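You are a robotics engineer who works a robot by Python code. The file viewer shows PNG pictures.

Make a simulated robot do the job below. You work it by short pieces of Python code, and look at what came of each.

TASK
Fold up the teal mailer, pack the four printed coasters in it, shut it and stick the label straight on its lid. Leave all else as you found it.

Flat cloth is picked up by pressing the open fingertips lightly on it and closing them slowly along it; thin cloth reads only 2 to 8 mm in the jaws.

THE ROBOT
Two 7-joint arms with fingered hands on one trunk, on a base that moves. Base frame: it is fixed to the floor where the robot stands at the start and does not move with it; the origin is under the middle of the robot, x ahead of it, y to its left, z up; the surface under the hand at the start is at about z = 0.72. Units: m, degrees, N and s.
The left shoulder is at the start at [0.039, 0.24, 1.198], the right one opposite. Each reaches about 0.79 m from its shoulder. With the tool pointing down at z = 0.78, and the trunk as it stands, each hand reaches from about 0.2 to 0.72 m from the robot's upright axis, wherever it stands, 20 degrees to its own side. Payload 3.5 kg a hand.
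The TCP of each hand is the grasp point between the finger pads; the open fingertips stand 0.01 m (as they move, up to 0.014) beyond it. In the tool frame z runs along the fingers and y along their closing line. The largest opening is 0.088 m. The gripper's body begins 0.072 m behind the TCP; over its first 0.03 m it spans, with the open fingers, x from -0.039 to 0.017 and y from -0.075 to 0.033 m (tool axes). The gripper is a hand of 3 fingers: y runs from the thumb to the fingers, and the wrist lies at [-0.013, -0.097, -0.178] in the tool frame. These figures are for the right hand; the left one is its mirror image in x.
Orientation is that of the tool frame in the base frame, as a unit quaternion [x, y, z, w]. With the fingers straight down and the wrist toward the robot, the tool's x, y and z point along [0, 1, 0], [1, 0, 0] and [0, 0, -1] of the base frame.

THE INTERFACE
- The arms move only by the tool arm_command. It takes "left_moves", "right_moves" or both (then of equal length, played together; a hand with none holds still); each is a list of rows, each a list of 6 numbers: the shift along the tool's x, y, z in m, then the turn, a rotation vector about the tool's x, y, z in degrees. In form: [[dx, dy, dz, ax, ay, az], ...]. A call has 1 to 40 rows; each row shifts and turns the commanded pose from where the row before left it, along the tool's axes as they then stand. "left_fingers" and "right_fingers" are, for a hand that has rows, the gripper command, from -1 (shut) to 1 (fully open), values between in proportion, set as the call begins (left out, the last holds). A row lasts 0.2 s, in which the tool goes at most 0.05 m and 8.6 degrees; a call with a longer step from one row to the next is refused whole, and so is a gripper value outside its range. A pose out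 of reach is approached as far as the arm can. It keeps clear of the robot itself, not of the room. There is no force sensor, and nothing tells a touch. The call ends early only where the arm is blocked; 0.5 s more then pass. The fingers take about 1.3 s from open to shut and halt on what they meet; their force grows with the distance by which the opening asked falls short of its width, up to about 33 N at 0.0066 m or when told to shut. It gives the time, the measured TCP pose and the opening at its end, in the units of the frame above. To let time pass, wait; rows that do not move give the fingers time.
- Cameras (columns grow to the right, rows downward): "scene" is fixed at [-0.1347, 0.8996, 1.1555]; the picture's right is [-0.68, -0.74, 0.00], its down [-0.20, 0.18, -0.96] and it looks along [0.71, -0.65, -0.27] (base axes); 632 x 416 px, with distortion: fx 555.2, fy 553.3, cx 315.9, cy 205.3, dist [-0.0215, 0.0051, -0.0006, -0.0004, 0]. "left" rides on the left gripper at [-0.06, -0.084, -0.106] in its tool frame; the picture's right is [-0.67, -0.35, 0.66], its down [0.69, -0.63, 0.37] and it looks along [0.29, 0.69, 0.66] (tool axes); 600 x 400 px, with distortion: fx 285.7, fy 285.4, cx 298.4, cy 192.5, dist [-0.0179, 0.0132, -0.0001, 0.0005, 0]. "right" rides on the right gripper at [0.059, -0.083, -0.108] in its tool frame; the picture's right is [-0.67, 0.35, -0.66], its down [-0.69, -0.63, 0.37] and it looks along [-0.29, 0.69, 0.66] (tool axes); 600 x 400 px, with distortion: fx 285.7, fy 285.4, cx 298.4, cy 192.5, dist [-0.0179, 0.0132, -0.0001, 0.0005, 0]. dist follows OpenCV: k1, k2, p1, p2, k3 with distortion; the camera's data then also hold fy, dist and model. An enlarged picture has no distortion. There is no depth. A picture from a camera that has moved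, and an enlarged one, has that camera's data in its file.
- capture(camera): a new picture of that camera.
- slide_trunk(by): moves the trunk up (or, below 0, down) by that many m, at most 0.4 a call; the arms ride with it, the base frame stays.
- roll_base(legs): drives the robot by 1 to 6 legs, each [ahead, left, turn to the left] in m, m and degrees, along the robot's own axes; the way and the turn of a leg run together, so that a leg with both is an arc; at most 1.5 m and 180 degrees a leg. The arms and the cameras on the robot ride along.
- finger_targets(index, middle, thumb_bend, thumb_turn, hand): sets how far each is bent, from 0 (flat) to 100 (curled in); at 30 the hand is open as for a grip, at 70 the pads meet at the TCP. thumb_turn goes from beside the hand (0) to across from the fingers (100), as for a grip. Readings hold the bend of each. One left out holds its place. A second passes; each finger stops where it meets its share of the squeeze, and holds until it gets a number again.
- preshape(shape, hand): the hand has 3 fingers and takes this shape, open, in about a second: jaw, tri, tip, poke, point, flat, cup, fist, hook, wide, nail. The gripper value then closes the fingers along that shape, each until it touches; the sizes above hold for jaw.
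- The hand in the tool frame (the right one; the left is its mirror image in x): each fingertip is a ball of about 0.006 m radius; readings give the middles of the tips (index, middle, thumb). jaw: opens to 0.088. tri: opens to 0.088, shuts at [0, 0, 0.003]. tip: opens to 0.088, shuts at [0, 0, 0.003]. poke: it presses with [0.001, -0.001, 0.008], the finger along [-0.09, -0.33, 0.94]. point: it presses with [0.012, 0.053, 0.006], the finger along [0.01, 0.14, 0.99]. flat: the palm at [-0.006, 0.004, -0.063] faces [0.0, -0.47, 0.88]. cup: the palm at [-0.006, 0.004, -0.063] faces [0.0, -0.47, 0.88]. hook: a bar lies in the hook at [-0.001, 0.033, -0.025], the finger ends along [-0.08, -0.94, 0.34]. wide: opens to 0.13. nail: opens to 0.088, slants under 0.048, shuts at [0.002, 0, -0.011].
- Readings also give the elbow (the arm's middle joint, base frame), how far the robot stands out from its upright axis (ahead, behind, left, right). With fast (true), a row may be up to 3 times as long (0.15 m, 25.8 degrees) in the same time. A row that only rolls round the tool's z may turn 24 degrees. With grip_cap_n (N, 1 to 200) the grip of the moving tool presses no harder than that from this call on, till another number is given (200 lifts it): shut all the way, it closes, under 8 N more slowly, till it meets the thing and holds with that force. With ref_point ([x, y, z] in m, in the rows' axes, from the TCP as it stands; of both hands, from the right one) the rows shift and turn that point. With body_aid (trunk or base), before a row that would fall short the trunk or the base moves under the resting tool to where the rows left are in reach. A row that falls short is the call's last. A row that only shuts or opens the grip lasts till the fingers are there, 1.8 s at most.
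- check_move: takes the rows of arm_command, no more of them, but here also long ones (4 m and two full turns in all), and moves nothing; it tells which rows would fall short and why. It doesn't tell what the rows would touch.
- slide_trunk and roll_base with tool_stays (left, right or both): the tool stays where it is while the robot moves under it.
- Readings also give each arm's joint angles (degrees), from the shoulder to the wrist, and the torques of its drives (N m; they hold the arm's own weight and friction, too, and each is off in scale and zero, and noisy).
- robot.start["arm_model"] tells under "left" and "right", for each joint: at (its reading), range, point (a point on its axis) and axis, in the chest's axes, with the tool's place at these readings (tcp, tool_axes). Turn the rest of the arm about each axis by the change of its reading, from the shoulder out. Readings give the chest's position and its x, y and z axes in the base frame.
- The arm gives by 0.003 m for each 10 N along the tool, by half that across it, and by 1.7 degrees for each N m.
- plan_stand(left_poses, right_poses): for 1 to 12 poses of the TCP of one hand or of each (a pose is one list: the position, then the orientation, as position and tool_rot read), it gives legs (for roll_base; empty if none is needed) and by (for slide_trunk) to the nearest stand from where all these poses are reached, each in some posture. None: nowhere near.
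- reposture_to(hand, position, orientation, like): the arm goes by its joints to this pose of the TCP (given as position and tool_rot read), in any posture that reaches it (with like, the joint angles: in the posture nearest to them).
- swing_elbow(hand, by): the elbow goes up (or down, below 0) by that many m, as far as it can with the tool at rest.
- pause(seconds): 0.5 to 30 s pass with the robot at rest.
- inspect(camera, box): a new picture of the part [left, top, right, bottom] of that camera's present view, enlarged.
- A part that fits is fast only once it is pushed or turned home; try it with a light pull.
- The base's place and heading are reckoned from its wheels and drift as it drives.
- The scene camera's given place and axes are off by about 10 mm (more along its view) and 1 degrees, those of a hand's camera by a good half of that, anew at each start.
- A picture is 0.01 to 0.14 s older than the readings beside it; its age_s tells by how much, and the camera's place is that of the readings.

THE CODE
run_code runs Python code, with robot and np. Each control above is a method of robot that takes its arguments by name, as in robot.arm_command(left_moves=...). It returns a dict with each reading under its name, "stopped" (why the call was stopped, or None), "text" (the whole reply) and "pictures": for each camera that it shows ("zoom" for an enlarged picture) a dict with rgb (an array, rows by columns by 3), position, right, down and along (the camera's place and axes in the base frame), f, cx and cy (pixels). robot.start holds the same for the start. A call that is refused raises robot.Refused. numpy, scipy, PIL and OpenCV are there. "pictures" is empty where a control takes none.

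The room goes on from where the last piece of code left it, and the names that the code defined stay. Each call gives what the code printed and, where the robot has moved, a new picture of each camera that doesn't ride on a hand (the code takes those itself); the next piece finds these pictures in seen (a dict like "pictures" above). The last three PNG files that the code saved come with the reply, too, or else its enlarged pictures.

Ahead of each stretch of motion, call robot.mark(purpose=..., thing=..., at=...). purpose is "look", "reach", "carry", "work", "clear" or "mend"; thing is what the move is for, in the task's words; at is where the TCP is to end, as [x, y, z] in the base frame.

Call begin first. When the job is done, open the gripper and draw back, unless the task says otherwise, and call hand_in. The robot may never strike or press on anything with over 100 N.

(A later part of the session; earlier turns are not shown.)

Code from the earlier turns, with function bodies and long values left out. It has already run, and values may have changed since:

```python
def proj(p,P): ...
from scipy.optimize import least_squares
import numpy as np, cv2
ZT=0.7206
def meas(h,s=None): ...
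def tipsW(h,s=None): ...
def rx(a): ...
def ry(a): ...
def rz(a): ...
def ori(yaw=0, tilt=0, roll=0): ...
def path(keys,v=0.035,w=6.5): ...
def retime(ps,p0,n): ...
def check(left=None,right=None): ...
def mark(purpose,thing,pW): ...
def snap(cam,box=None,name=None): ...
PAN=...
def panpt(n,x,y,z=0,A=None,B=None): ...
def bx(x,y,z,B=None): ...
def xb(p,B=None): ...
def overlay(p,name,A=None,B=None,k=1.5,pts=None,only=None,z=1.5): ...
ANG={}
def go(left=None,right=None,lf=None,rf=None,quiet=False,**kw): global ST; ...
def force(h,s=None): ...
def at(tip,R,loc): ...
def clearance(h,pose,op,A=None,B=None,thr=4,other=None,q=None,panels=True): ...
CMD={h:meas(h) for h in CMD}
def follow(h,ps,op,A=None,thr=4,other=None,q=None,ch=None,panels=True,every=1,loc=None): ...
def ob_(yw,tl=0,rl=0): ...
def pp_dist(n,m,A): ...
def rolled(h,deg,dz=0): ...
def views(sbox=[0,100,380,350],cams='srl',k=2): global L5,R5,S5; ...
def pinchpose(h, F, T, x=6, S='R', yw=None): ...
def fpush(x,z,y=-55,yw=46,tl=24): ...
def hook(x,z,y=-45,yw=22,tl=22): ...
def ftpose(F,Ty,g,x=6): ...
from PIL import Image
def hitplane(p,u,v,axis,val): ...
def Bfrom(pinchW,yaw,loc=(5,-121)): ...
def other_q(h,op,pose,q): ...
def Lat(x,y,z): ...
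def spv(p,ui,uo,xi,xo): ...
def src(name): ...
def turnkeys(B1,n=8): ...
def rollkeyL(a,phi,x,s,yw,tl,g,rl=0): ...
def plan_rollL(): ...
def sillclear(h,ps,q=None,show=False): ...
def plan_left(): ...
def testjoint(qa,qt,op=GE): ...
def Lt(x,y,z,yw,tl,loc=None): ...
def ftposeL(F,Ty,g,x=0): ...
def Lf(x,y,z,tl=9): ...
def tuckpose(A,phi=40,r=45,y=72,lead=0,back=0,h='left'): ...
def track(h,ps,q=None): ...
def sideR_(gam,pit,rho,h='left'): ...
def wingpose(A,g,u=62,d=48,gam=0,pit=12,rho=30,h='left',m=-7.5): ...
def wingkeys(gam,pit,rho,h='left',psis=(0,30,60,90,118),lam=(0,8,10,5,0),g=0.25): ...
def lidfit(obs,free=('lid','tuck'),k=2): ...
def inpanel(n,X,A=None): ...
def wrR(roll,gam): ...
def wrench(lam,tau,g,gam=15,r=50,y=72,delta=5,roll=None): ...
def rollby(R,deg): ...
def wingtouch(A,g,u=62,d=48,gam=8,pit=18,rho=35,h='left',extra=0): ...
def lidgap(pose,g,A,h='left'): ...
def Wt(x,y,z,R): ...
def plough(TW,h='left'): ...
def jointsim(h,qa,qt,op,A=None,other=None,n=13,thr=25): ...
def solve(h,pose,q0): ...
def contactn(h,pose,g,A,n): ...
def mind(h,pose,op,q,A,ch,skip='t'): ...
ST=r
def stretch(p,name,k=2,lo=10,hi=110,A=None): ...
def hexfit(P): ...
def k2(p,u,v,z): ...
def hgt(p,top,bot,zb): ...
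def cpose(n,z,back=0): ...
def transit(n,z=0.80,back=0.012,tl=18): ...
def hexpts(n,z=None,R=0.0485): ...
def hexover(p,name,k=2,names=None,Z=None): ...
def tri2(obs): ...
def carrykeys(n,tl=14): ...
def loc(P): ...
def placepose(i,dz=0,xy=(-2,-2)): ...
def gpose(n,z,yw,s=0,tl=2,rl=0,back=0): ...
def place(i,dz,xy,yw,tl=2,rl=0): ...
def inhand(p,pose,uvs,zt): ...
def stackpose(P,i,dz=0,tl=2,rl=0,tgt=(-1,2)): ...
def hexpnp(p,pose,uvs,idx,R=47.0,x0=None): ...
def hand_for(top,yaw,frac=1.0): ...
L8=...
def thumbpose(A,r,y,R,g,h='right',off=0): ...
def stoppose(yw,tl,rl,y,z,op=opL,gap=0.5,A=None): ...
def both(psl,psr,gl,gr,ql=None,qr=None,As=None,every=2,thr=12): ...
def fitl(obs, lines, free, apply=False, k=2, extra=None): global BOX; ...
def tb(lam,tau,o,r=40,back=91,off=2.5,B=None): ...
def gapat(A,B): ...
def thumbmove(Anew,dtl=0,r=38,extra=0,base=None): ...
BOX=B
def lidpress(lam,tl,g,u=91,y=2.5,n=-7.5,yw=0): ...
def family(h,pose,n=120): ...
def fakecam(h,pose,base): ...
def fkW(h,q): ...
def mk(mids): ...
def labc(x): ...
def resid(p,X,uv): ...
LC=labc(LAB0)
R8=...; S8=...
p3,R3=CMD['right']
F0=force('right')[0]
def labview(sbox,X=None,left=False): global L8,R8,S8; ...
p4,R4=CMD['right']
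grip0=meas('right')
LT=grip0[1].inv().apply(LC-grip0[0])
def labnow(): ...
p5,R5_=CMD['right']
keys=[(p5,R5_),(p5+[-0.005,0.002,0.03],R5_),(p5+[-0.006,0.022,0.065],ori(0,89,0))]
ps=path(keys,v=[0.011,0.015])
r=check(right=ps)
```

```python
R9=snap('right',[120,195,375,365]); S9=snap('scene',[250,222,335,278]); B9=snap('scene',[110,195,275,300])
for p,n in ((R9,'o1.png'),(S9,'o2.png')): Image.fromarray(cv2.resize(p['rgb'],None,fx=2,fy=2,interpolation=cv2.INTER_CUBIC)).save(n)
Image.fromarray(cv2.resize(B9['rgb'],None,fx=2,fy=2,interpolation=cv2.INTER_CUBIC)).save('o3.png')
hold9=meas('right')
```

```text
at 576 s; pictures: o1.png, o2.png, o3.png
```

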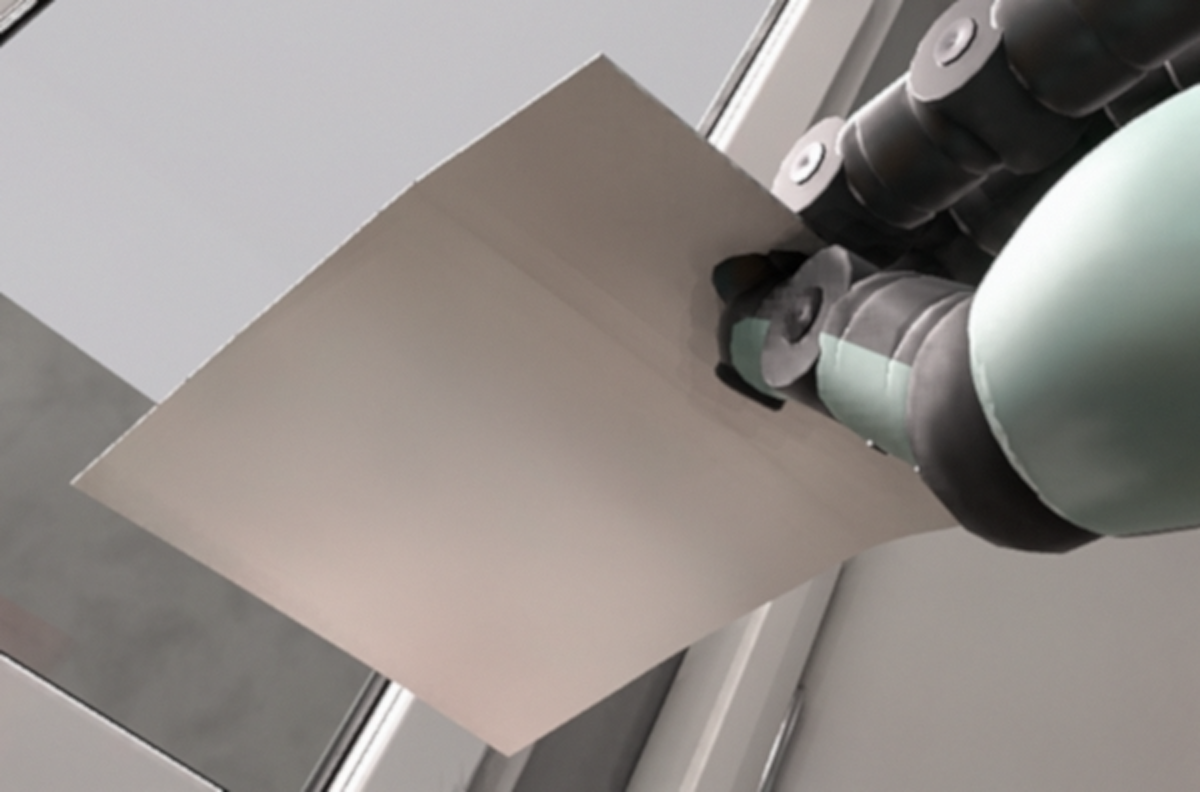

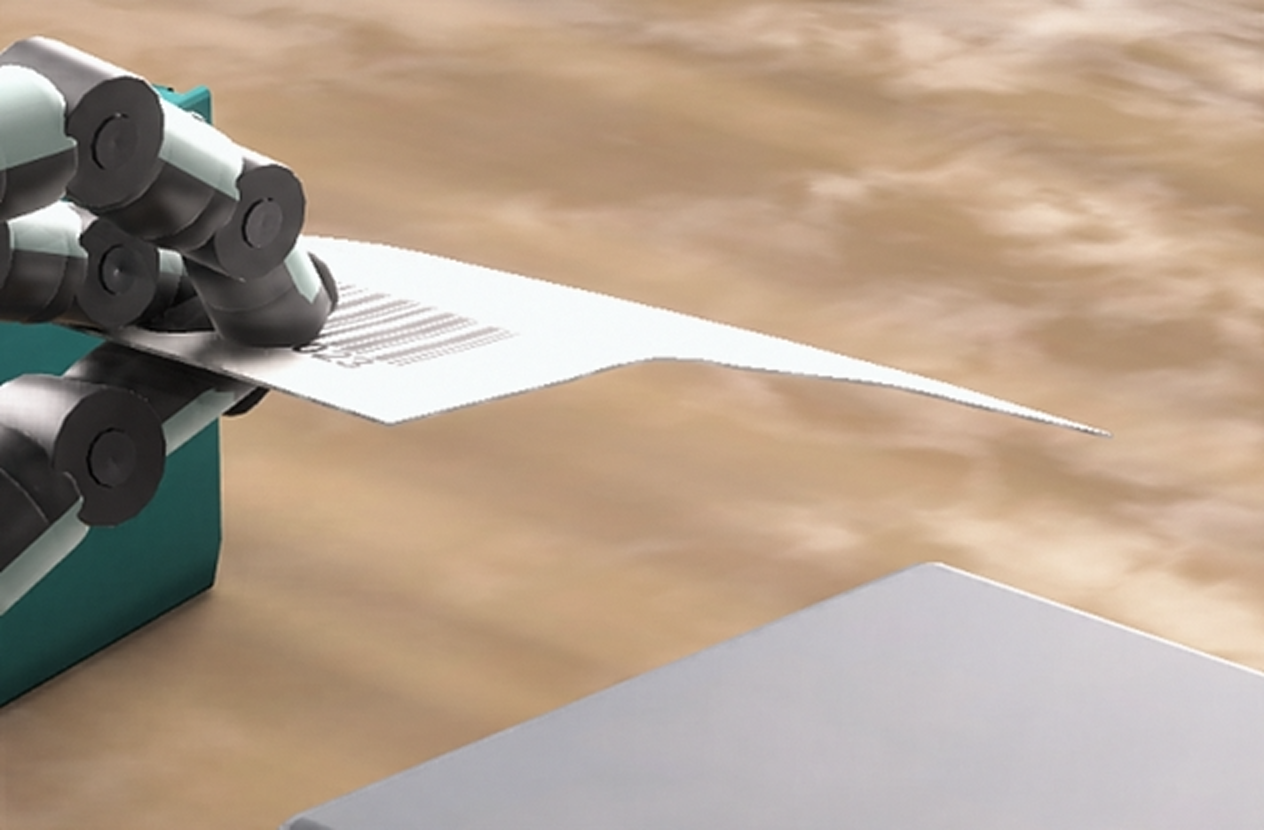

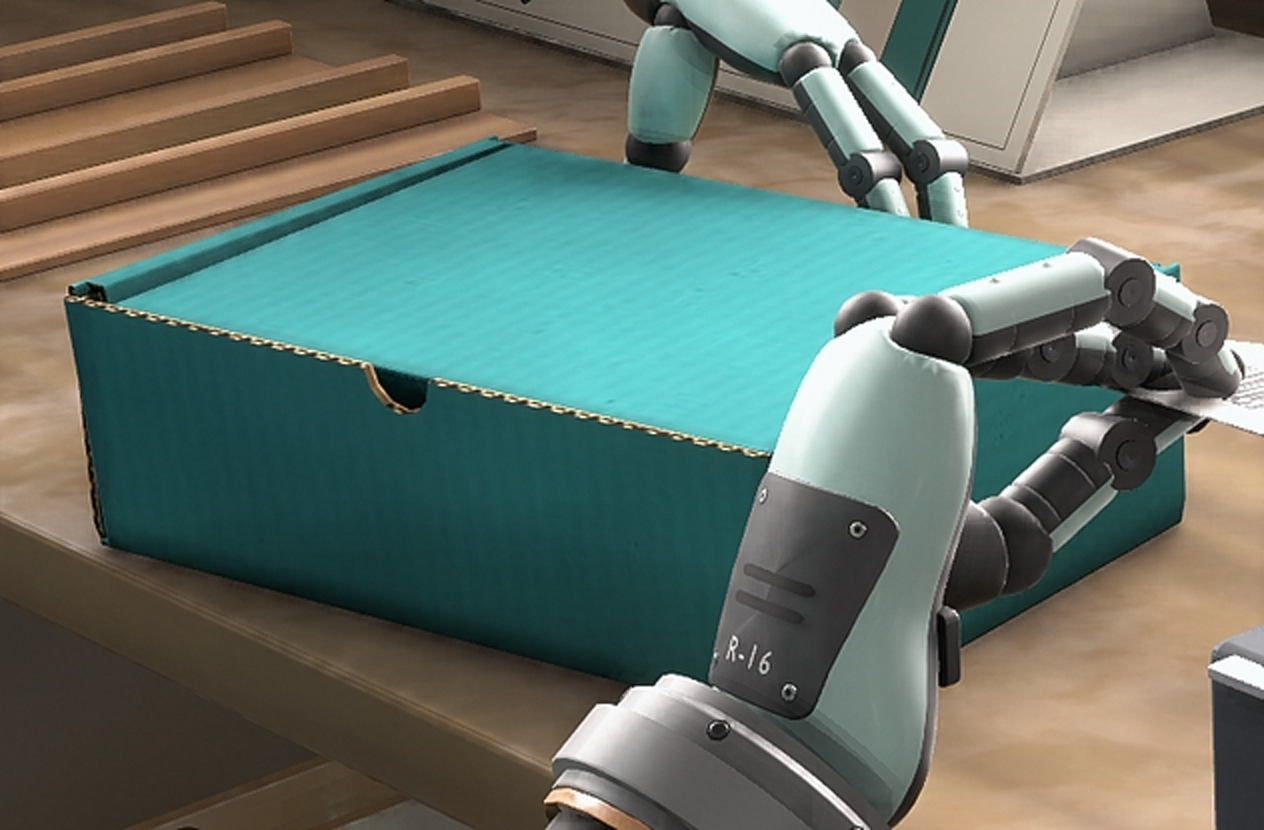

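```python
SEG=115/3; LW=76
def chain(x):
    # x: near-edge middle (mm, W), yaw, roll, three slopes (down +) -> [4 lines][left,right]
    c=np.array(x[:3]); Rl=rz(x[3])*rx(x[4]); pts=[np.zeros(3)]
    for t in np.radians(x[5:8]): pts.append(pts[-1]+SEG*np.array([np.cos(t),0,-np.sin(t)]))
    return np.array([[Rl.apply(p_+[0,s*LW/2,0])+c for s in (1,-1)] for p_ in pts])/1000
def r1(p,X,uv,w=1.): return w*resid(p,np.array([X]),np.array([uv],float))
def fres(x):
    C=chain(x)
    return np.r_[r1(R9,C[0,0],(602,54)),r1(R9,C[1,0],(425,175),.4),r1(R9,C[3,0],(72,484)),r1(R9,C[3,1],(509,756)),r1(R9,C[1,1],(880,543),.4),
                 r1(S9,C[0,1],(389,423)),r1(S9,C[1,1],(655,355),.6),r1(S9,C[2,1],(890,383),.4),r1(S9,C[3,1],(1111,434))]
s=least_squares(fres,[-336,-54,874,0,0,3,22,30.]); xl=s.x; print(np.round(xl,1),np.round(s.fun,1))
C=chain(xl); CT=hold9[1].inv().apply(C.reshape(-1,3)-hold9[0]); print(np.round(CT*1000,1))
zt=hold9[1].apply([0,0,1]); print('hand yaw',np.degrees(np.arctan2(zt[1],zt[0])),'slope',-np.degrees(np.arcsin(zt[2])))
for dy in (0,):
    s2=least_squares(lambda x:np.r_[fres(x)[:10],0.3*(x[5]-xl[5]),0.3*(x[6]-xl[6]),0.5*(x[0]-xl[0])],xl); print('hand cam only',np.round(s2.x,1),np.round(s2.fun,1))
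overlay(B9,'o1.png',k=2,only=['front','lid','sideL','sideR','back'],z=-1.5); print(list(PAN),ANG,BOX)
```

```text
[-335.3  -55.2  874.9   -0.2   -2.4    3.9   19.7   25.6] [ 0.5 -0.4 -0.4  0.1 -0.5 -0.1  0.1 -0.8  0.1 -0.6 -0.4  0.5  0.1 -0.1
  0.5 -0.1  1.1  1. ]
[[ 35.8  -1.3 -10.2]
 [-40.2   1.9 -10.5]
 [ 35.6  -2.9  28. ]
 [-40.4   0.3  27.8]
 [ 34.9 -14.9  64.5]
 [-41.  -11.7  64.2]
 [ 34.1 -30.6  99.4]
 [-41.8 -27.3  99.2]]
hand yaw -0.09773678110821449 slope 1.460176563766649
hand cam only [-335.1  -55.3  874.1   -0.6   -1.8    3.4   19.7   25. ] [ 0.1 -0.  -0.4  0.2 -0.  -0.1  0.   0.1  0.1 -0.2 -0.2  0.   0.1]
['base', 'front', 'back', 'lid', 'tuck', 'earFL', 'earBL', 'sideL', 'spL', 'inL', 'wingL', 'earFR', 'earBR', 'sideR', 'spR', 'inR', 'wingR'] {'pitch': 0, 'back': np.float64(92.55660302161753), 'lid': 89, 'front': np.float64(86.04549706758165), 'wingR': np.float64(87.10313049080693), 'earFR': 92, 'rock': 0, 'rollL': 0, 'rollR': 0, 'earBR': 92, 'sideR': 90, 'spR': 88, 'inR': 92, 'earFL': 90, 'earBL': 90, 'sideL': 90, 'spL': 88, 'inL': 92, 'tuck': 90, 'wingL': 98, 'dL': 0} [-0.21122943  0.27867302 11.46952339]
at 576 s; pictures: o1.png
```

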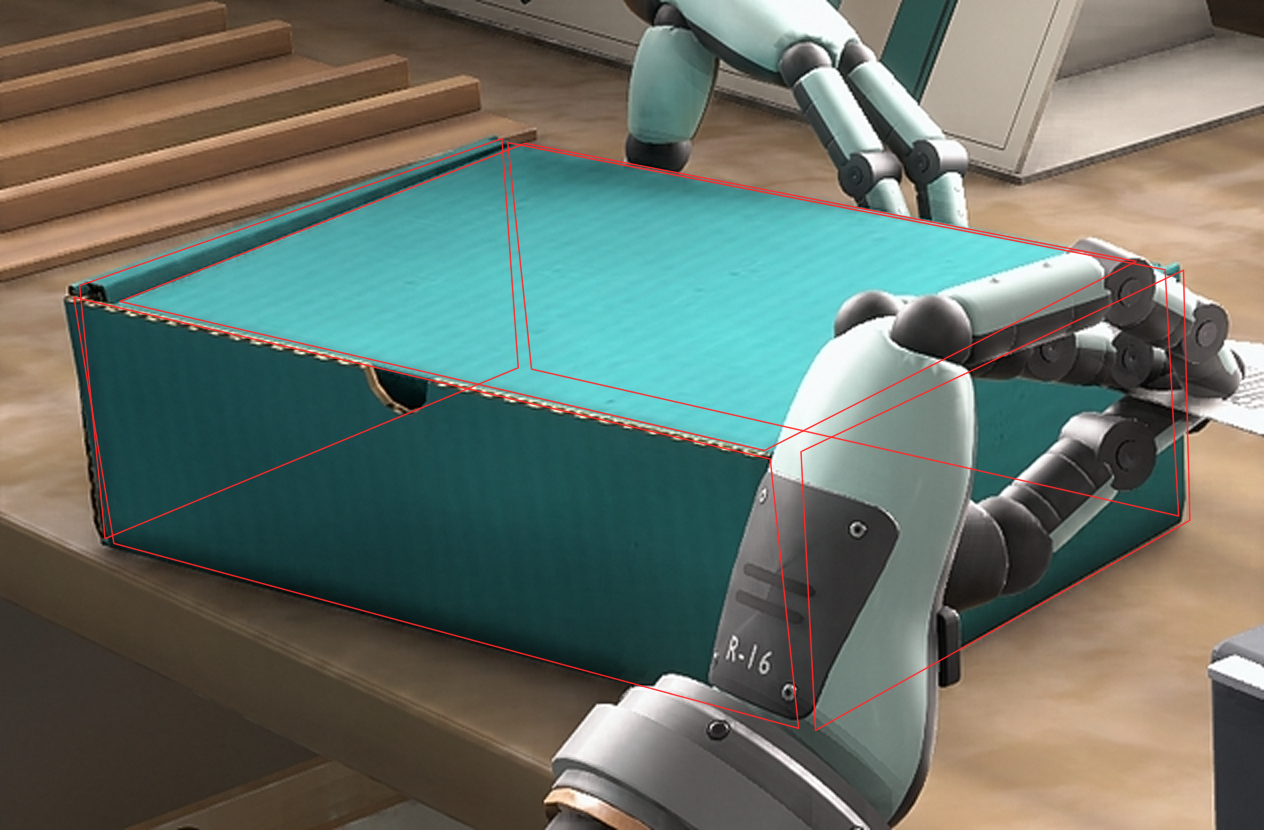

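```python
from scipy.optimize import fsolve
def lidz(x):
    a=xb(panpt('lid',152.5,0,-1.5,ANG,BOX)); b=xb(panpt('lid',302.5,0,-1.5,ANG,BOX)); return a[2]+(x-a[0])*(b[2]-a[2])/(b[0]-a[0])
print([round(lidz(x),1) for x in (-57,-38,0,38,57)])
locN=np.array([-2.4,0.3,-10.3])/1000; cH=8.8; R90=ori(0,90,0); DYAW=0.3; YT=-20.4; XF=57.6
def handR(sl,dyaw=0.): return rz(BOX[2]+DYAW+dyaw)*ry(sl)*rx(2.1)*R90
def hang(t1,n=0.):
    f=lambda t:[t[0]-t1-cH*(1.5*np.cos(np.radians(t[0]))+0.5*np.cos(np.radians(t[1])))+n*(np.cos(np.radians(t[0]))+np.cos(np.radians(t[1]))),t[1]-t[0]-(0.6*cH-n)*np.cos(np.radians(t[1]))]
    t=fsolve(f,[t1+10,t1+14]); th=np.radians([t1,*t]); return SEG*np.cos(th).sum(),SEG*np.sin(th).sum(),np.degrees(th)
def laypose(sl,n=0.,gap=0.,dx=0.,dy=0.,dyaw=0.):
    ex,dz,th=hang(sl+2.4,n); return at(bx(XF-ex+dx,YT+dy,lidz(XF)+dz+gap),handR(sl,dyaw),locN)
print(ry(10).apply([1,0,0]))
for sl,n,gap in ((5,0,15),(7,0,0),(9,2,0),(11,4,0),(13,6,0),(13,7,0),(15,7,0),(15,8,0),(15,9,0),(17,9,0)):
    P_=laypose(sl,n,gap); print(sl,n,np.round(hang(sl+2.4,n)[2],1),np.round(xb(P_[0]),1),clearance('right',P_,-0.75,thr=10))
offR=np.array([0.0015,0.002,0.001])
hovR=laypose(4,0,15); hovR=(hovR[0]-offR,hovR[1])
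psR=path([CMD['right'],(np.array([-0.305,0.03,0.868]),ori(3,89,0)),(bx(-52,-110,132),handR(2,-3)),hovR],v=[0.028,0.028,0.018])
gL=-0.35; opW=0.0
hovL=(bx(72,-18,122),ob_(-90,2,0))
psL=path([CMD['left'],(bx(96,31,48),ob_(-90,10,-15)),(bx(99,22,98),ob_(-90,7,-10)),hovL],v=[0.006,0.016,0.012])
print(len(psR),len(psL)); n_=max(len(psR),len(psL)); psR=retime(psR,CMD['right'],n_); psL=retime(psL,CMD['left'],n_)
print('left now',np.round(xb(CMD['left'][0]),1))
follow('right',psR,-1,thr=12,every=2); follow('left',psL,0.6,thr=10,every=1)
r=check(left=psL,right=psR)
```

```text
[np.float64(72.3), np.float64(72.8), np.float64(73.9), np.float64(74.9), np.float64(75.4)]
[ 0.98480775  0.         -0.17364818]
5 0 [ 7.4 23.4 28.1] [-39.2 -17.9 127.5] 
7 0 [ 9.4 25.2 29.8] [-38.  -17.9 115.5] 
9 2 [11.4 23.8 26.7] [-39.2 -17.9 113.9] 
11 4 [13.4 22.3 23.5] [-40.3 -17.9 111.9] 
13 6 [15.4 20.6 20. ] [-41.3 -17.9 109.7] 
13 7 [15.4 18.8 17.1] [-42.3 -17.9 106.7] 
15 7 [17.4 20.7 19.1] [-41.2 -17.9 110.1] 
15 8 [17.4 18.9 16.3] [-42.2 -17.9 107.1] 
15 9 [17.4 16.9 13.3] [-43.1 -17.9 104. ] 
17 9 [19.4 18.9 15.3] [-42.  -17.9 107.5] 
16 12
left now [86.1 29.4 37. ]
0 [-171 -285  152] [-18  30 -12 115  23  58 -37]  
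2 [-152 -245  149] [-15  26 -17 115  22  55 -39]  
4 [-128 -205  145] [-11  22 -21 113  21  53 -42]  
6 [ -91 -166  140] [ -4  17 -24 108  20  51 -43]  
8 [ -60 -128  134] [  1  12 -27 102  20  50 -44]  
10 [-49 -93 130] [  3   8 -29  99  19  49 -46]  
12 [-43 -61 128] [  4   5 -31  97  18  49 -47]  
14 [-41 -32 126] [  5   2 -33  95  17  49 -49]  
15 [-42 -20 125] [  5   0 -34  94  16  49 -50]  
0 [89 30 38] [ 65  25 -40  46 123 -82 -37]  t0-back:1 t10-lid:10 i0-back:0 i10-lid:7
1 [92 31 41] [ 65  25 -40  45 124 -83 -37]  t0-back:4 i0-back:3 i9-lid:9
2 [94 31 44] [ 66  25 -40  45 124 -83 -37]  t0-back:7 i0-back:6
3 [96 31 48] [ 66  25 -40  45 124 -83 -36]  t0-back:8 i0-back:8
4 [97 30 55] [ 66  26 -40  46 124 -84 -35]  i0-back:9
5 [98 29 65] [ 67  27 -40  49 123 -83 -33]  
6 [99 27 76] [ 67  28 -41  51 122 -83 -31]  
7 [99 25 87] [ 68  29 -42  54 121 -83 -29]  
8 [99 23 95] [ 68  30 -42  56 120 -82 -27]  
9 [ 98  20 101] [ 69  30 -43  59 119 -82 -26]  
10 [ 96  16 107] [ 69  31 -43  61 117 -81 -24]  
11 [ 93  11 111] [ 69  31 -44  63 115 -80 -22]  
12 [ 89   5 115] [ 70  31 -45  66 113 -79 -20]  
13 [ 84  -2 118] [ 70  32 -46  69 111 -77 -18]  
14 [ 78 -10 121] [ 70  32 -47  71 108 -76 -16]  
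15 [ 72 -18 122] [ 71  31 -48  74 105 -75 -13]  
every row is in reach
left fingertips at the last pose, as now bent (base frame): [[0.798, 0.277, 0.847], [0.803, 0.264, 0.846], [0.907, 0.308, 0.843]]
right fingertips at the last pose, as now bent (base frame): [[0.824, 0.395, 0.848], [0.81, 0.391, 0.848], [0.819, 0.395, 0.841]]
at 576 s; pictures: scene
```

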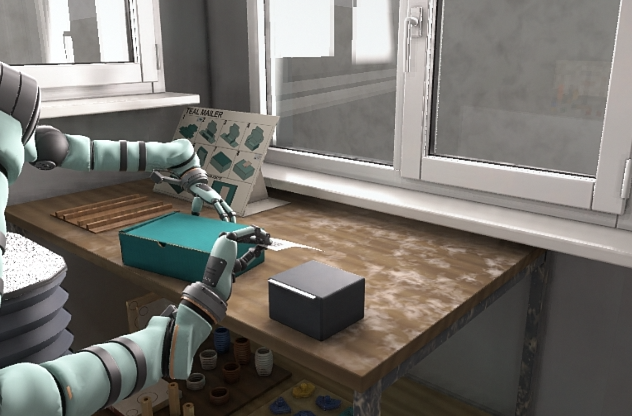

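```python
mark('carry','label',hovR[0])
ok=go(left=psL,right=psR,lf=gL); print(ok,ST['left_fingertips'],ST['right_fingertips'])
print('left tips',np.round(xb(tipsW('left')),1),'right TCP',np.round(xb(meas('right')[0]),1))
def labnow(): p_,R_=meas('right'); return R_.apply(CT)+p_
print(np.round(xb(labnow()),1))
labview([110,175,285,290],labnow(),left=True)
```

```text
left W [-0.1354  0.2756  0.8429] err mm [1.7 0.3 0.3] rot [-0.1  0.2  0. ] gap 0.0417 bend [51.0, 51.0, 52.0, 100.0] q [ 71  31 -48  74 104 -76 -12] elbow [-0.36  0.57  0.99]
right W [-0.2448  0.2543  0.8464] err mm [3.3 3.1 0.8] rot [0.1 0.1 0.1] gap 0.0 bend [71.0, 71.0, 70.0, 100.0] q [  4   0 -34  94  16  48 -49] elbow [-0.66  0.04  0.8 ]
True [[-0.0059, 0.0272, 0.0034], [0.0089, 0.0268, 0.0029], [0.001, -0.0267, 0.002]] [[0.0045, 0.0015, 0.0033], [-0.0098, 0.0022, 0.0027], [-0.0001, -0.0046, 0.0023]]
left tips [[ 67.8 -45.4 119.9]
 [ 82.6 -45.  120.4]
 [ 74.7   8.5 119.3]] right TCP [-37.8 -17.2 125.8]
[[-48.3  18.5 126.6]
 [-47.9 -57.5 126.9]
 [-10.2  18.6 122.3]
 [ -9.8 -57.4 122.6]
 [ 25.3  18.7 107.7]
 [ 25.6 -57.3 108. ]
 [ 59.1  18.8  89.6]
 [ 59.4 -57.2  89.9]]
at 580 s; pictures: scene, o1.png, o2.png, o3.png
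```

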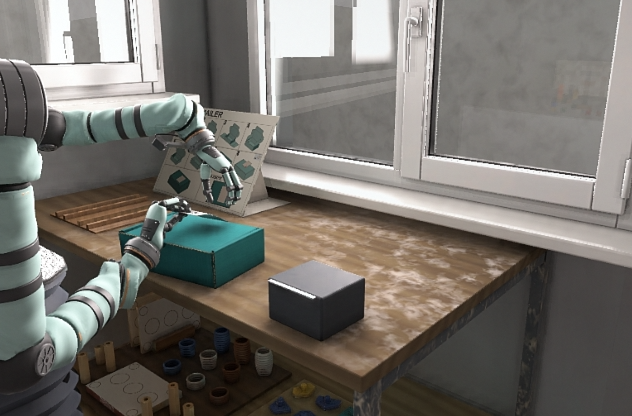

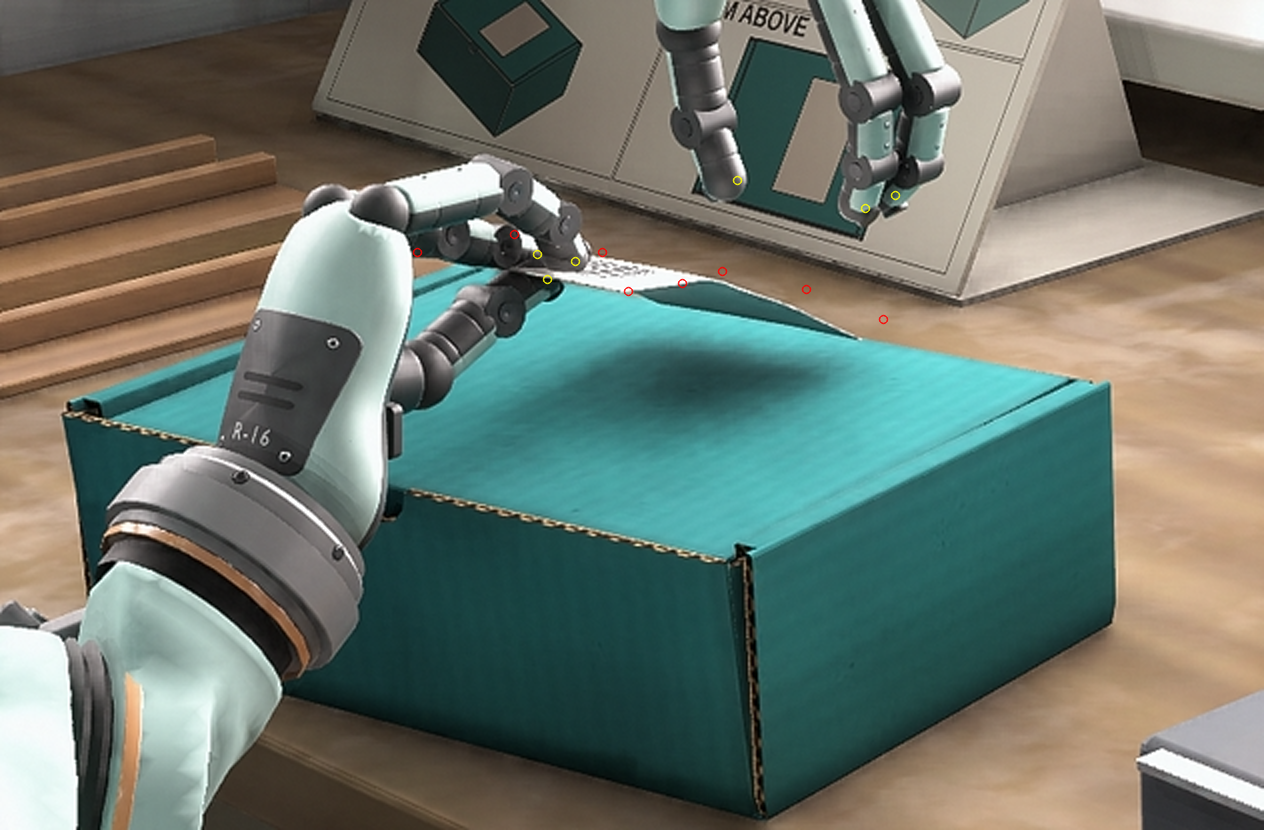

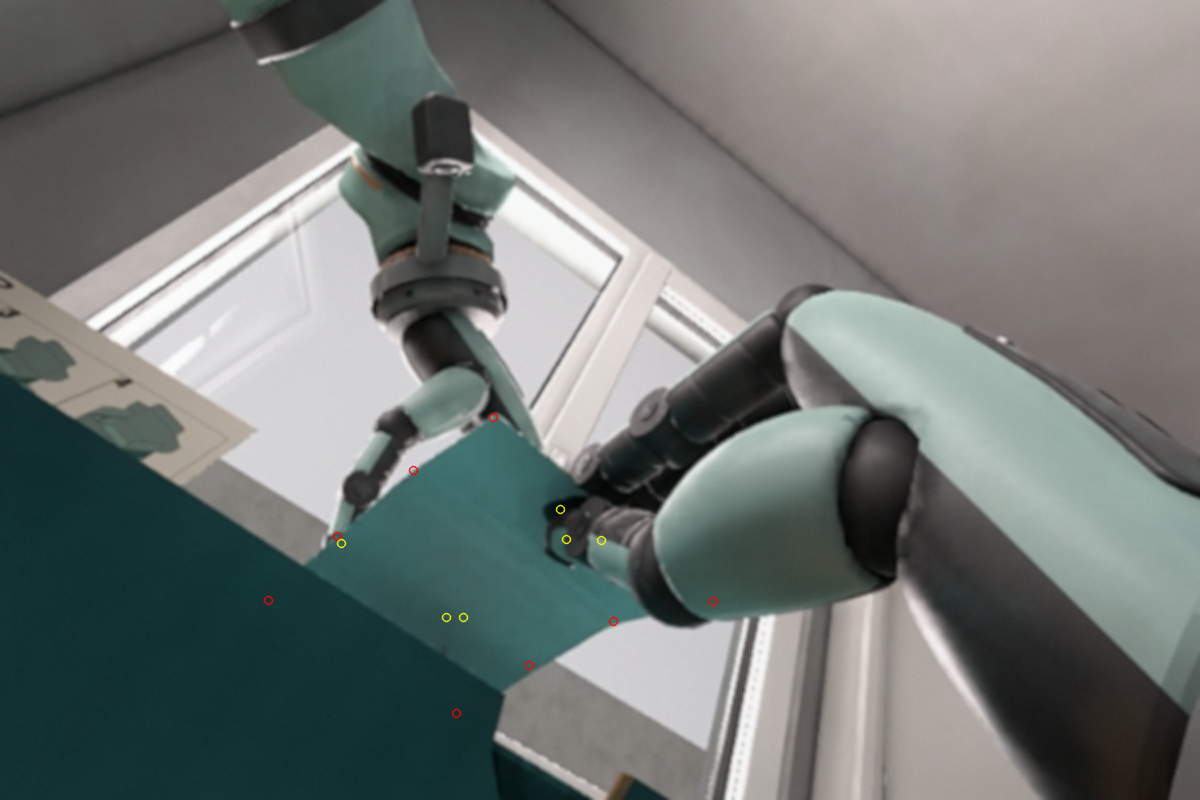

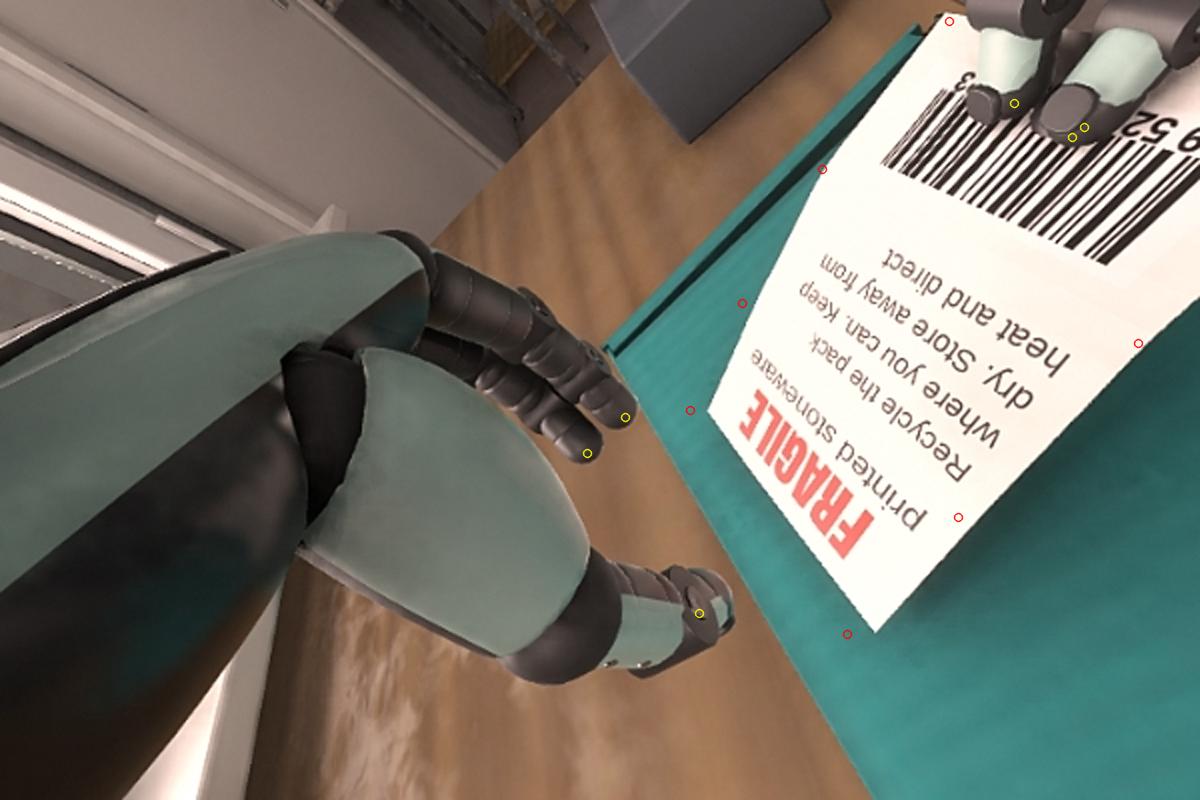

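```python
LA=snap('left',[285,0,600,210]); LB=snap('left',[280,160,600,400]); SA=snap('scene',[165,200,270,270])
for p,n in ((LA,'o1.png'),(LB,'o2.png'),(SA,'o3.png')): Image.fromarray(cv2.resize(p['rgb'],None,fx=2,fy=2,interpolation=cv2.INTER_CUBIC)).save(n)
print(PAN['lid'],PAN['sideR'],PAN['back'],PAN['front'],sep='\n'); print(LB['rgb'].shape)
```

```text
('back', (152.5, 0), (0, -1), [(152.5, 111.5), (307, 111.5), (307, -111.5), (152.5, -111.5)])
('base', (0, -123), (-1, 0), [(80, -123), (80, -196), (-80, -196), (-80, -123)])
('base', (79.5, 0), (0, -1), [(79.5, 120), (152.5, 120), (152.5, -120), (79.5, -120)])
('base', (-79.5, 0), (0, 1), [(-152, 120), (-79.5, 120), (-79.5, -120), (-152, -120)])
(396, 600, 3)
at 580 s; pictures: o1.png, o2.png, o3.png
```

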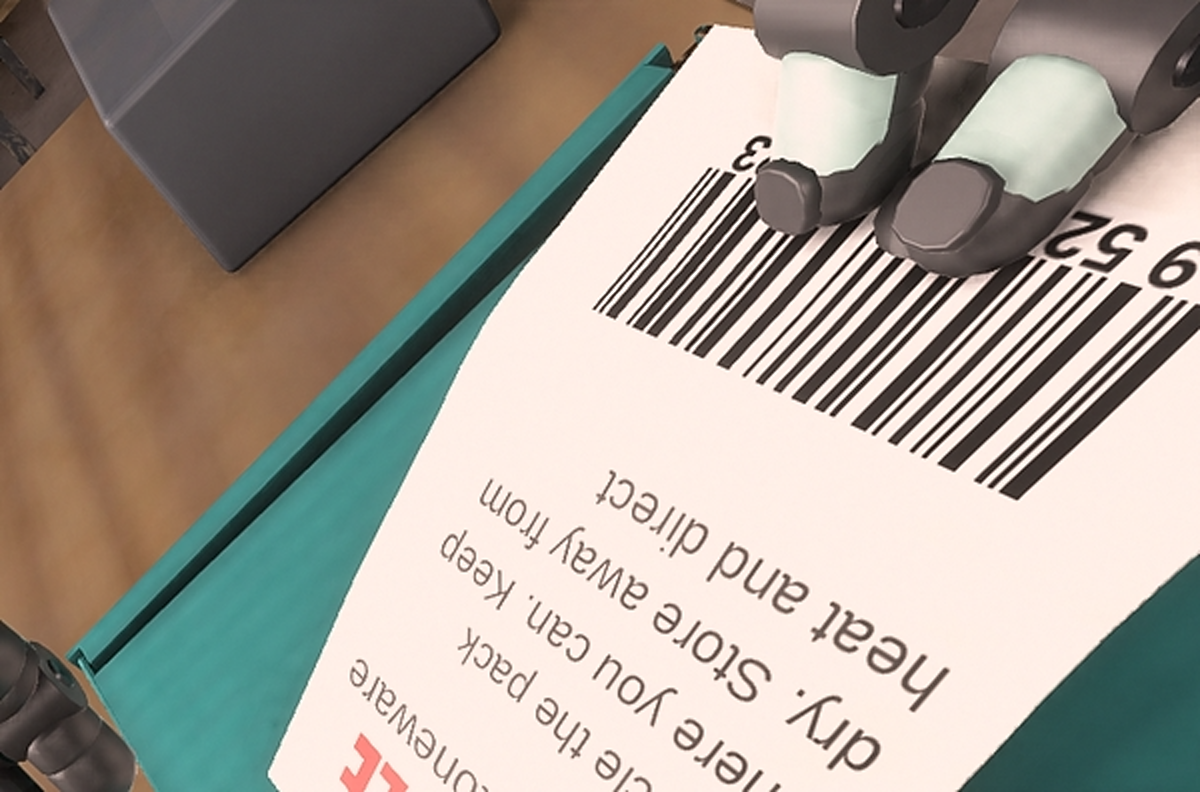

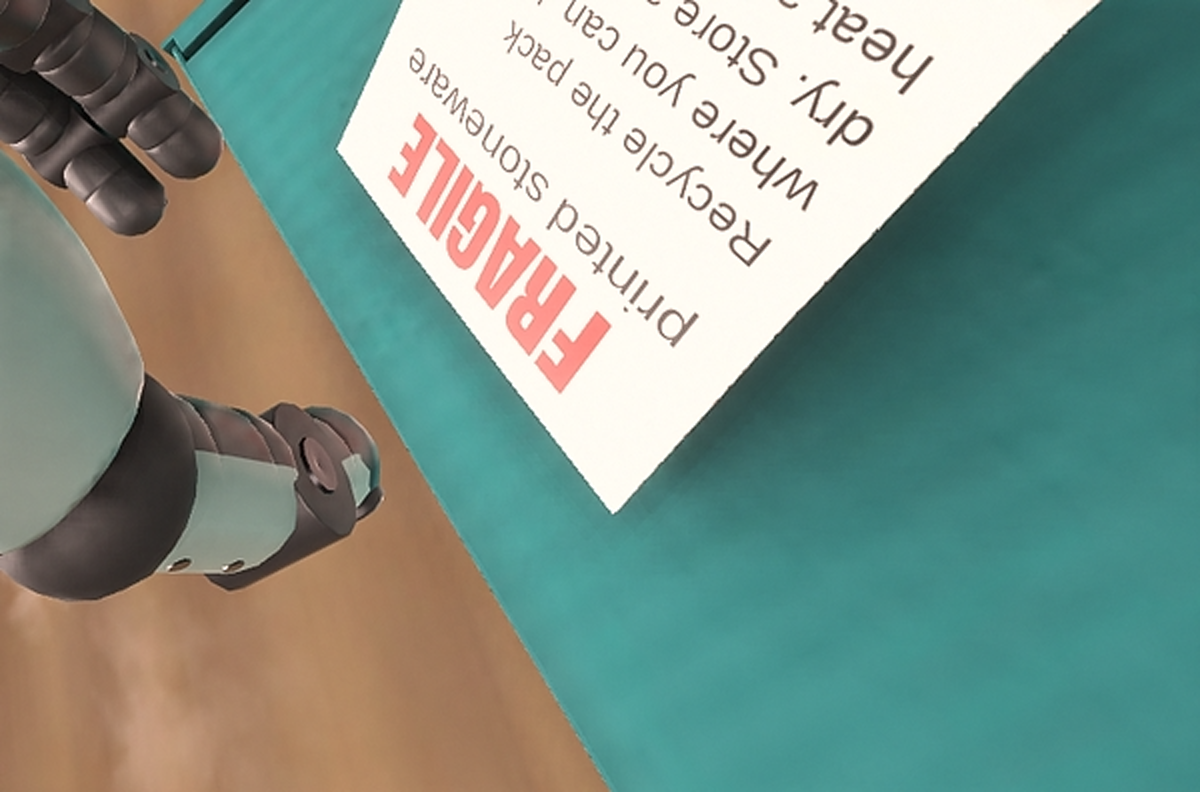

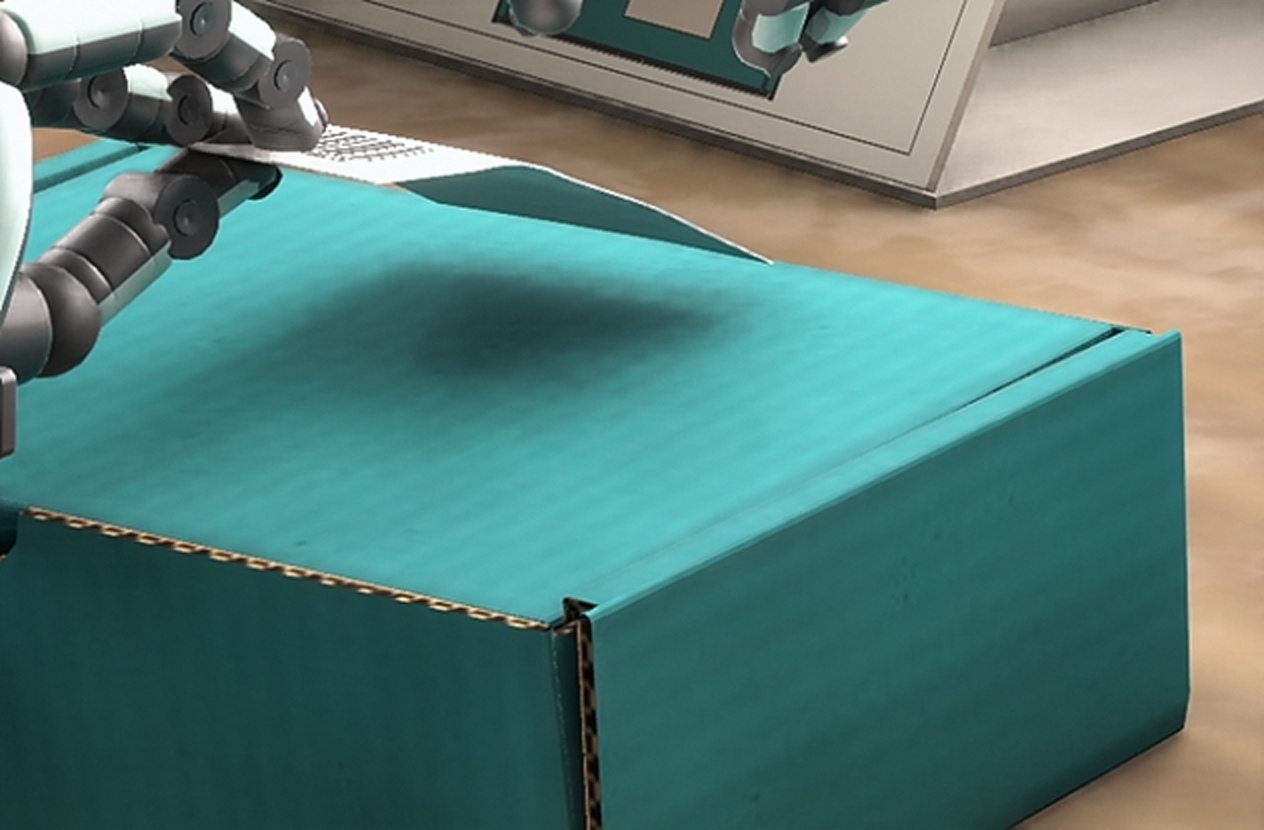

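```python
zb=76.0
print('left cam: lid back edge',[np.round(xb(k2(LB,u,v,ZT+0.0758)),1).tolist() for u,v in ((188,66),(290,243),(410,448),(610,790))])
print('left cam: lid right edge',[np.round(xb(k2(LA,u,v,ZT+z/1000)),1).tolist() for u,v,z in ((94,675,76),(520,268,73.5))])
print('left cam: wall top',[np.round(xb(k2(LA,u,v,ZT+0.077)),1).tolist() for u,v in ((66,655),(658,44))])
print('scene: lid back edge',[np.round(xb(k2(SA,u,v,ZT+0.0758)),1).tolist() for u,v in ((1116,327),(773,263),(440,203))])
print('scene: wall top',[np.round(xb(k2(SA,u,v,ZT+0.077)),1).tolist() for u,v in ((1181,334),(597,614))])
print('model lid',np.round([xb(panpt('lid',a,b,-1.5,ANG,BOX)) for a,b in ((152.5,-111.5),(307,-111.5))],1))
print('tri corner',np.round(xb(tri2([(LA,94,675),(SA,1116,327)])),1),'label far right',np.round(xb(tri2([(LB,336,150),(SA,773,263)])),1),'hinge',np.round(xb(tri2([(LA,482,326),(SA,535,166)])),1))
def dline(p,A_,B_,uv):
    a,b=(proj(p,np.array([A_,B_]))+0.5)*2-0.5; d=(b-a)/np.linalg.norm(b-a); e=np.array(uv)-a
    return [(e[0]*d[1]-e[1]*d[0])/2*np.linalg.norm((A_+B_)/2-p['position'])/p['f']*1000]
def fres(x,ws=1.):
    C=chain(x)
    return np.r_[r1(LA,C[0,1],(714,25)),r1(LA,C[1,1],(482,326),.4),r1(LB,C[3,1],(336,150)),r1(LB,C[3,0],(614,514)),dline(LB,C[1,0],C[2,0],(1100,0)),dline(LB,C[2,0],C[3,0],(780,335)),
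                 r1(SA,C[1,1],(535,166),.5*ws),r1(SA,C[2,1],(662,208),.3*ws),r1(SA,C[3,1],(773,263),ws),r1(SA,C[0,1],(378,184),.5*ws)]
x0=np.r_[1000*bx(-48,-20,126),11.5,0,8,25,32]
for ws in (1,0.2):
    s=least_squares(lambda x:fres(x,ws),x0); print(np.round(s.x,1),np.round(s.fun,1)); print(np.round(xb(chain(s.x).reshape(-1,3)),1).tolist())
```

```text
left cam: lid back edge [[76.3, -114.1, 75.8], [77.2, -53.6, 75.8], [77.6, -6.5, 75.8], [78.1, 43.3, 75.8]]
left cam: lid right edge [[76.3, -115.4, 76.0], [-37.8, -113.9, 73.5]]
left cam: wall top [[79.2, -125.9, 77.0], [-81.8, -126.9, 77.0]]
scene: lid back edge [[76.4, -112.0, 75.8], [75.4, -36.4, 75.8], [73.3, 40.7, 75.8]]
scene: wall top [[76.0, -126.3, 77.0], [-82.8, -127.4, 77.0]]
model lid [[  76.2 -111.5   75.9]
 [ -78.2 -111.5   71.7]]
tri corner [  75.4 -113.4   76.9] label far right [ 55.2 -54.3  85.2] hinge [-10.3 -57.5 120.4]
[-256.   248.8  849.3   13.1    0.9   11.1   26.1   30.3] [ 0.9 -0.3  0.8 -0.4  0.8  0.9  0.7  0.4  0.5  0.1  0.1 -0.3  0.2 -0.2
  2.2 -0.6  0.7 -0.5]
[[-50.9, 17.6, 129.4], [-48.8, -58.4, 128.1], [-13.3, 18.8, 122.0], [-11.2, -57.2, 120.8], [21.1, 20.0, 105.1], [23.2, -56.0, 103.9], [54.2, 21.2, 85.8], [56.3, -54.7, 84.6]]
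[-254.8  250.   849.2   12.7   -1.    10.    28.9   30.8] [ 0.   0.   0.1 -0.4  0.1  0.3 -0.  -0.1 -0.   0.   0.1 -0.3  0.1 -0.
  0.7 -0.1  0.1 -0.3]
[[-49.2, 18.5, 127.9], [-47.6, -57.5, 129.3], [-11.5, 19.2, 121.3], [-9.8, -56.8, 122.6], [22.1, 19.6, 102.7], [23.7, -56.4, 104.1], [55.0, 20.0, 83.1], [56.6, -56.0, 84.4]]
at 580 s; pictures: none, as the robot has not moved
```

```python
from scipy.optimize import brentq
pc,Rc=CMD['right']; Ncmd=xb(pc+Rc.apply(locN)); Nseen=np.array([-48.4,-19.5,128.2]); print(np.round(Ncmd,1))
def laycmd(sl,zN,t,xf=58.3):
    t1=sl+6-3*t; drop=zN-lidz(57); ex,dz,th=hang(t1,0)
    if dz>drop: n=brentq(lambda n:hang(t1,n)[1]-drop,0,25); ex,dz,th=hang(t1,n)
    N=np.array([xf-ex,-19.5-2.7*min(1,2*t+0.4),zN]); print(sl,np.round(N,1),np.round(th,1),'gap',round(drop-dz,1))
    return at(bx(*(N+Ncmd-Nseen)),handR(sl,-1.4*min(1,2*t+0.6))*rz(0),locN)
keysR=[CMD['right'],laycmd(5.5,123.5,0.2),laycmd(10,116,0.45),laycmd(15,109,0.7),laycmd(20,102.5,1.0)]
psR=path(keysR,v=0.004,w=2.5); print(len(psR))
midL=(bx(58,-21,104),ob_(-90,0,0)); psL=retime([midL],CMD['left'],len(psR))
follow('right',[(p_+[0.003,0.003,0.001],R_) for p_,R_ in psR],-0.75,thr=10,every=2,other=other_q('left',0,midL,ST['left_joint angles']))
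r=check(left=psL,right=psR)
```

```text
[-51.9 -22.1 125.9]
5.5 [-46.5 -21.7 123.5] [10.9 26.5 31. ] gap 4.0
10 [-48.9 -22.2 116. ] [14.7 23.2 24.3] gap -0.0
15 [-51.6 -22.2 109. ] [18.9 18.  14.1] gap 0.0
20 [-52.5 -22.2 102.5] [23.  13.3  4.9] gap 0.0
10
0 [-37 -19 124] [  5  -1 -34  93  16  48 -50]  
2 [-37 -20 118] [  4  -2 -33  94  17  46 -51]  
4 [-39 -20 113] [  2  -2 -32  96  19  41 -51]  
6 [-41 -20 108] [  0  -3 -32  98  22  37 -52]  
8 [-42 -20 101] [ -2  -5 -31 100  25  30 -53]  t10-front:10
9 [-43 -20  97] [ -4  -7 -30 102  26  26 -53]  t9-front:7 t0-lid:6
every row is in reach
left fingertips at the last pose, as now bent (base frame): [[0.818, 0.299, 0.823], [0.823, 0.285, 0.823], [0.871, 0.311, 0.824]]
right fingertips at the last pose, as now bent (base frame): [[0.82, 0.398, 0.818], [0.805, 0.394, 0.818], [0.814, 0.4, 0.813]]
at 580 s; pictures: scene
```

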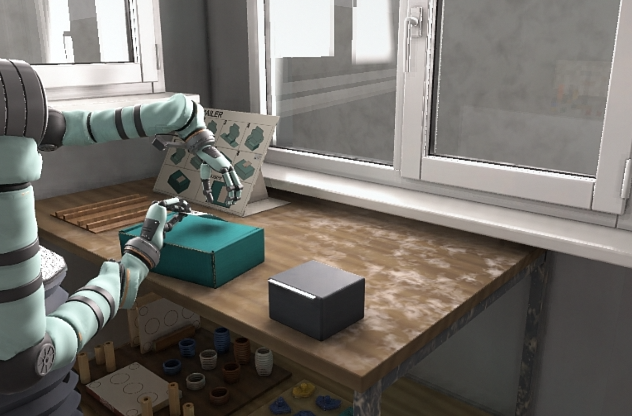

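```python
mark('carry','label',psR[-1][0])
ok=go(left=psL,right=psR); print(ok,ST['left_fingertips'],ST['right_fingertips'])
print('left tips',np.round(xb(tipsW('left')),1),'right TCP',np.round(xb(meas('right')[0]),1),np.round(xb(tipsW('right')),1))
TG=np.array([bx(x,y,lidz(x)) for x,y in ((-57.6,17.6),(-57.6,-58.4),(57.6,-58.4),(57.6,17.6))])
labview([135,190,275,283],TG,left=True)
```

```text
left W [-0.1494  0.2687  0.8246] err mm [ 0.8 -0.9  0. ] rot [-0.3  0.3 -0.2] gap 0.0417 bend [51.0, 51.0, 52.0, 100.0] q [ 70  30 -50  76 102 -75 -10] elbow [-0.36  0.57  0.99]
right W [-0.2508  0.2509  0.8171] err mm [1.3 3.5 0. ] rot [0. 0. 0.] gap 0.0 bend [71.0, 71.0, 70.0, 100.0] q [ -2  -3 -33 103  38  29 -64] elbow [-0.69  0.06  0.8 ]
True [[-0.0059, 0.0272, 0.0034], [0.0089, 0.0268, 0.0029], [0.001, -0.0267, 0.002]] [[0.0045, 0.0015, 0.0033], [-0.0098, 0.0022, 0.0027], [-0.0001, -0.0046, 0.0023]]
left tips [[ 52.6 -49.3 100.8]
 [ 67.4 -48.9 101.2]
 [ 59.7   4.6 101.9]] right TCP [-44.3 -19.4  96.5] [[-40.5 -15.   96.9]
 [-41.3 -29.3  97.3]
 [-43.7 -19.3  91.4]]
at 583 s; pictures: scene, o1.png, o2.png, o3.png
```

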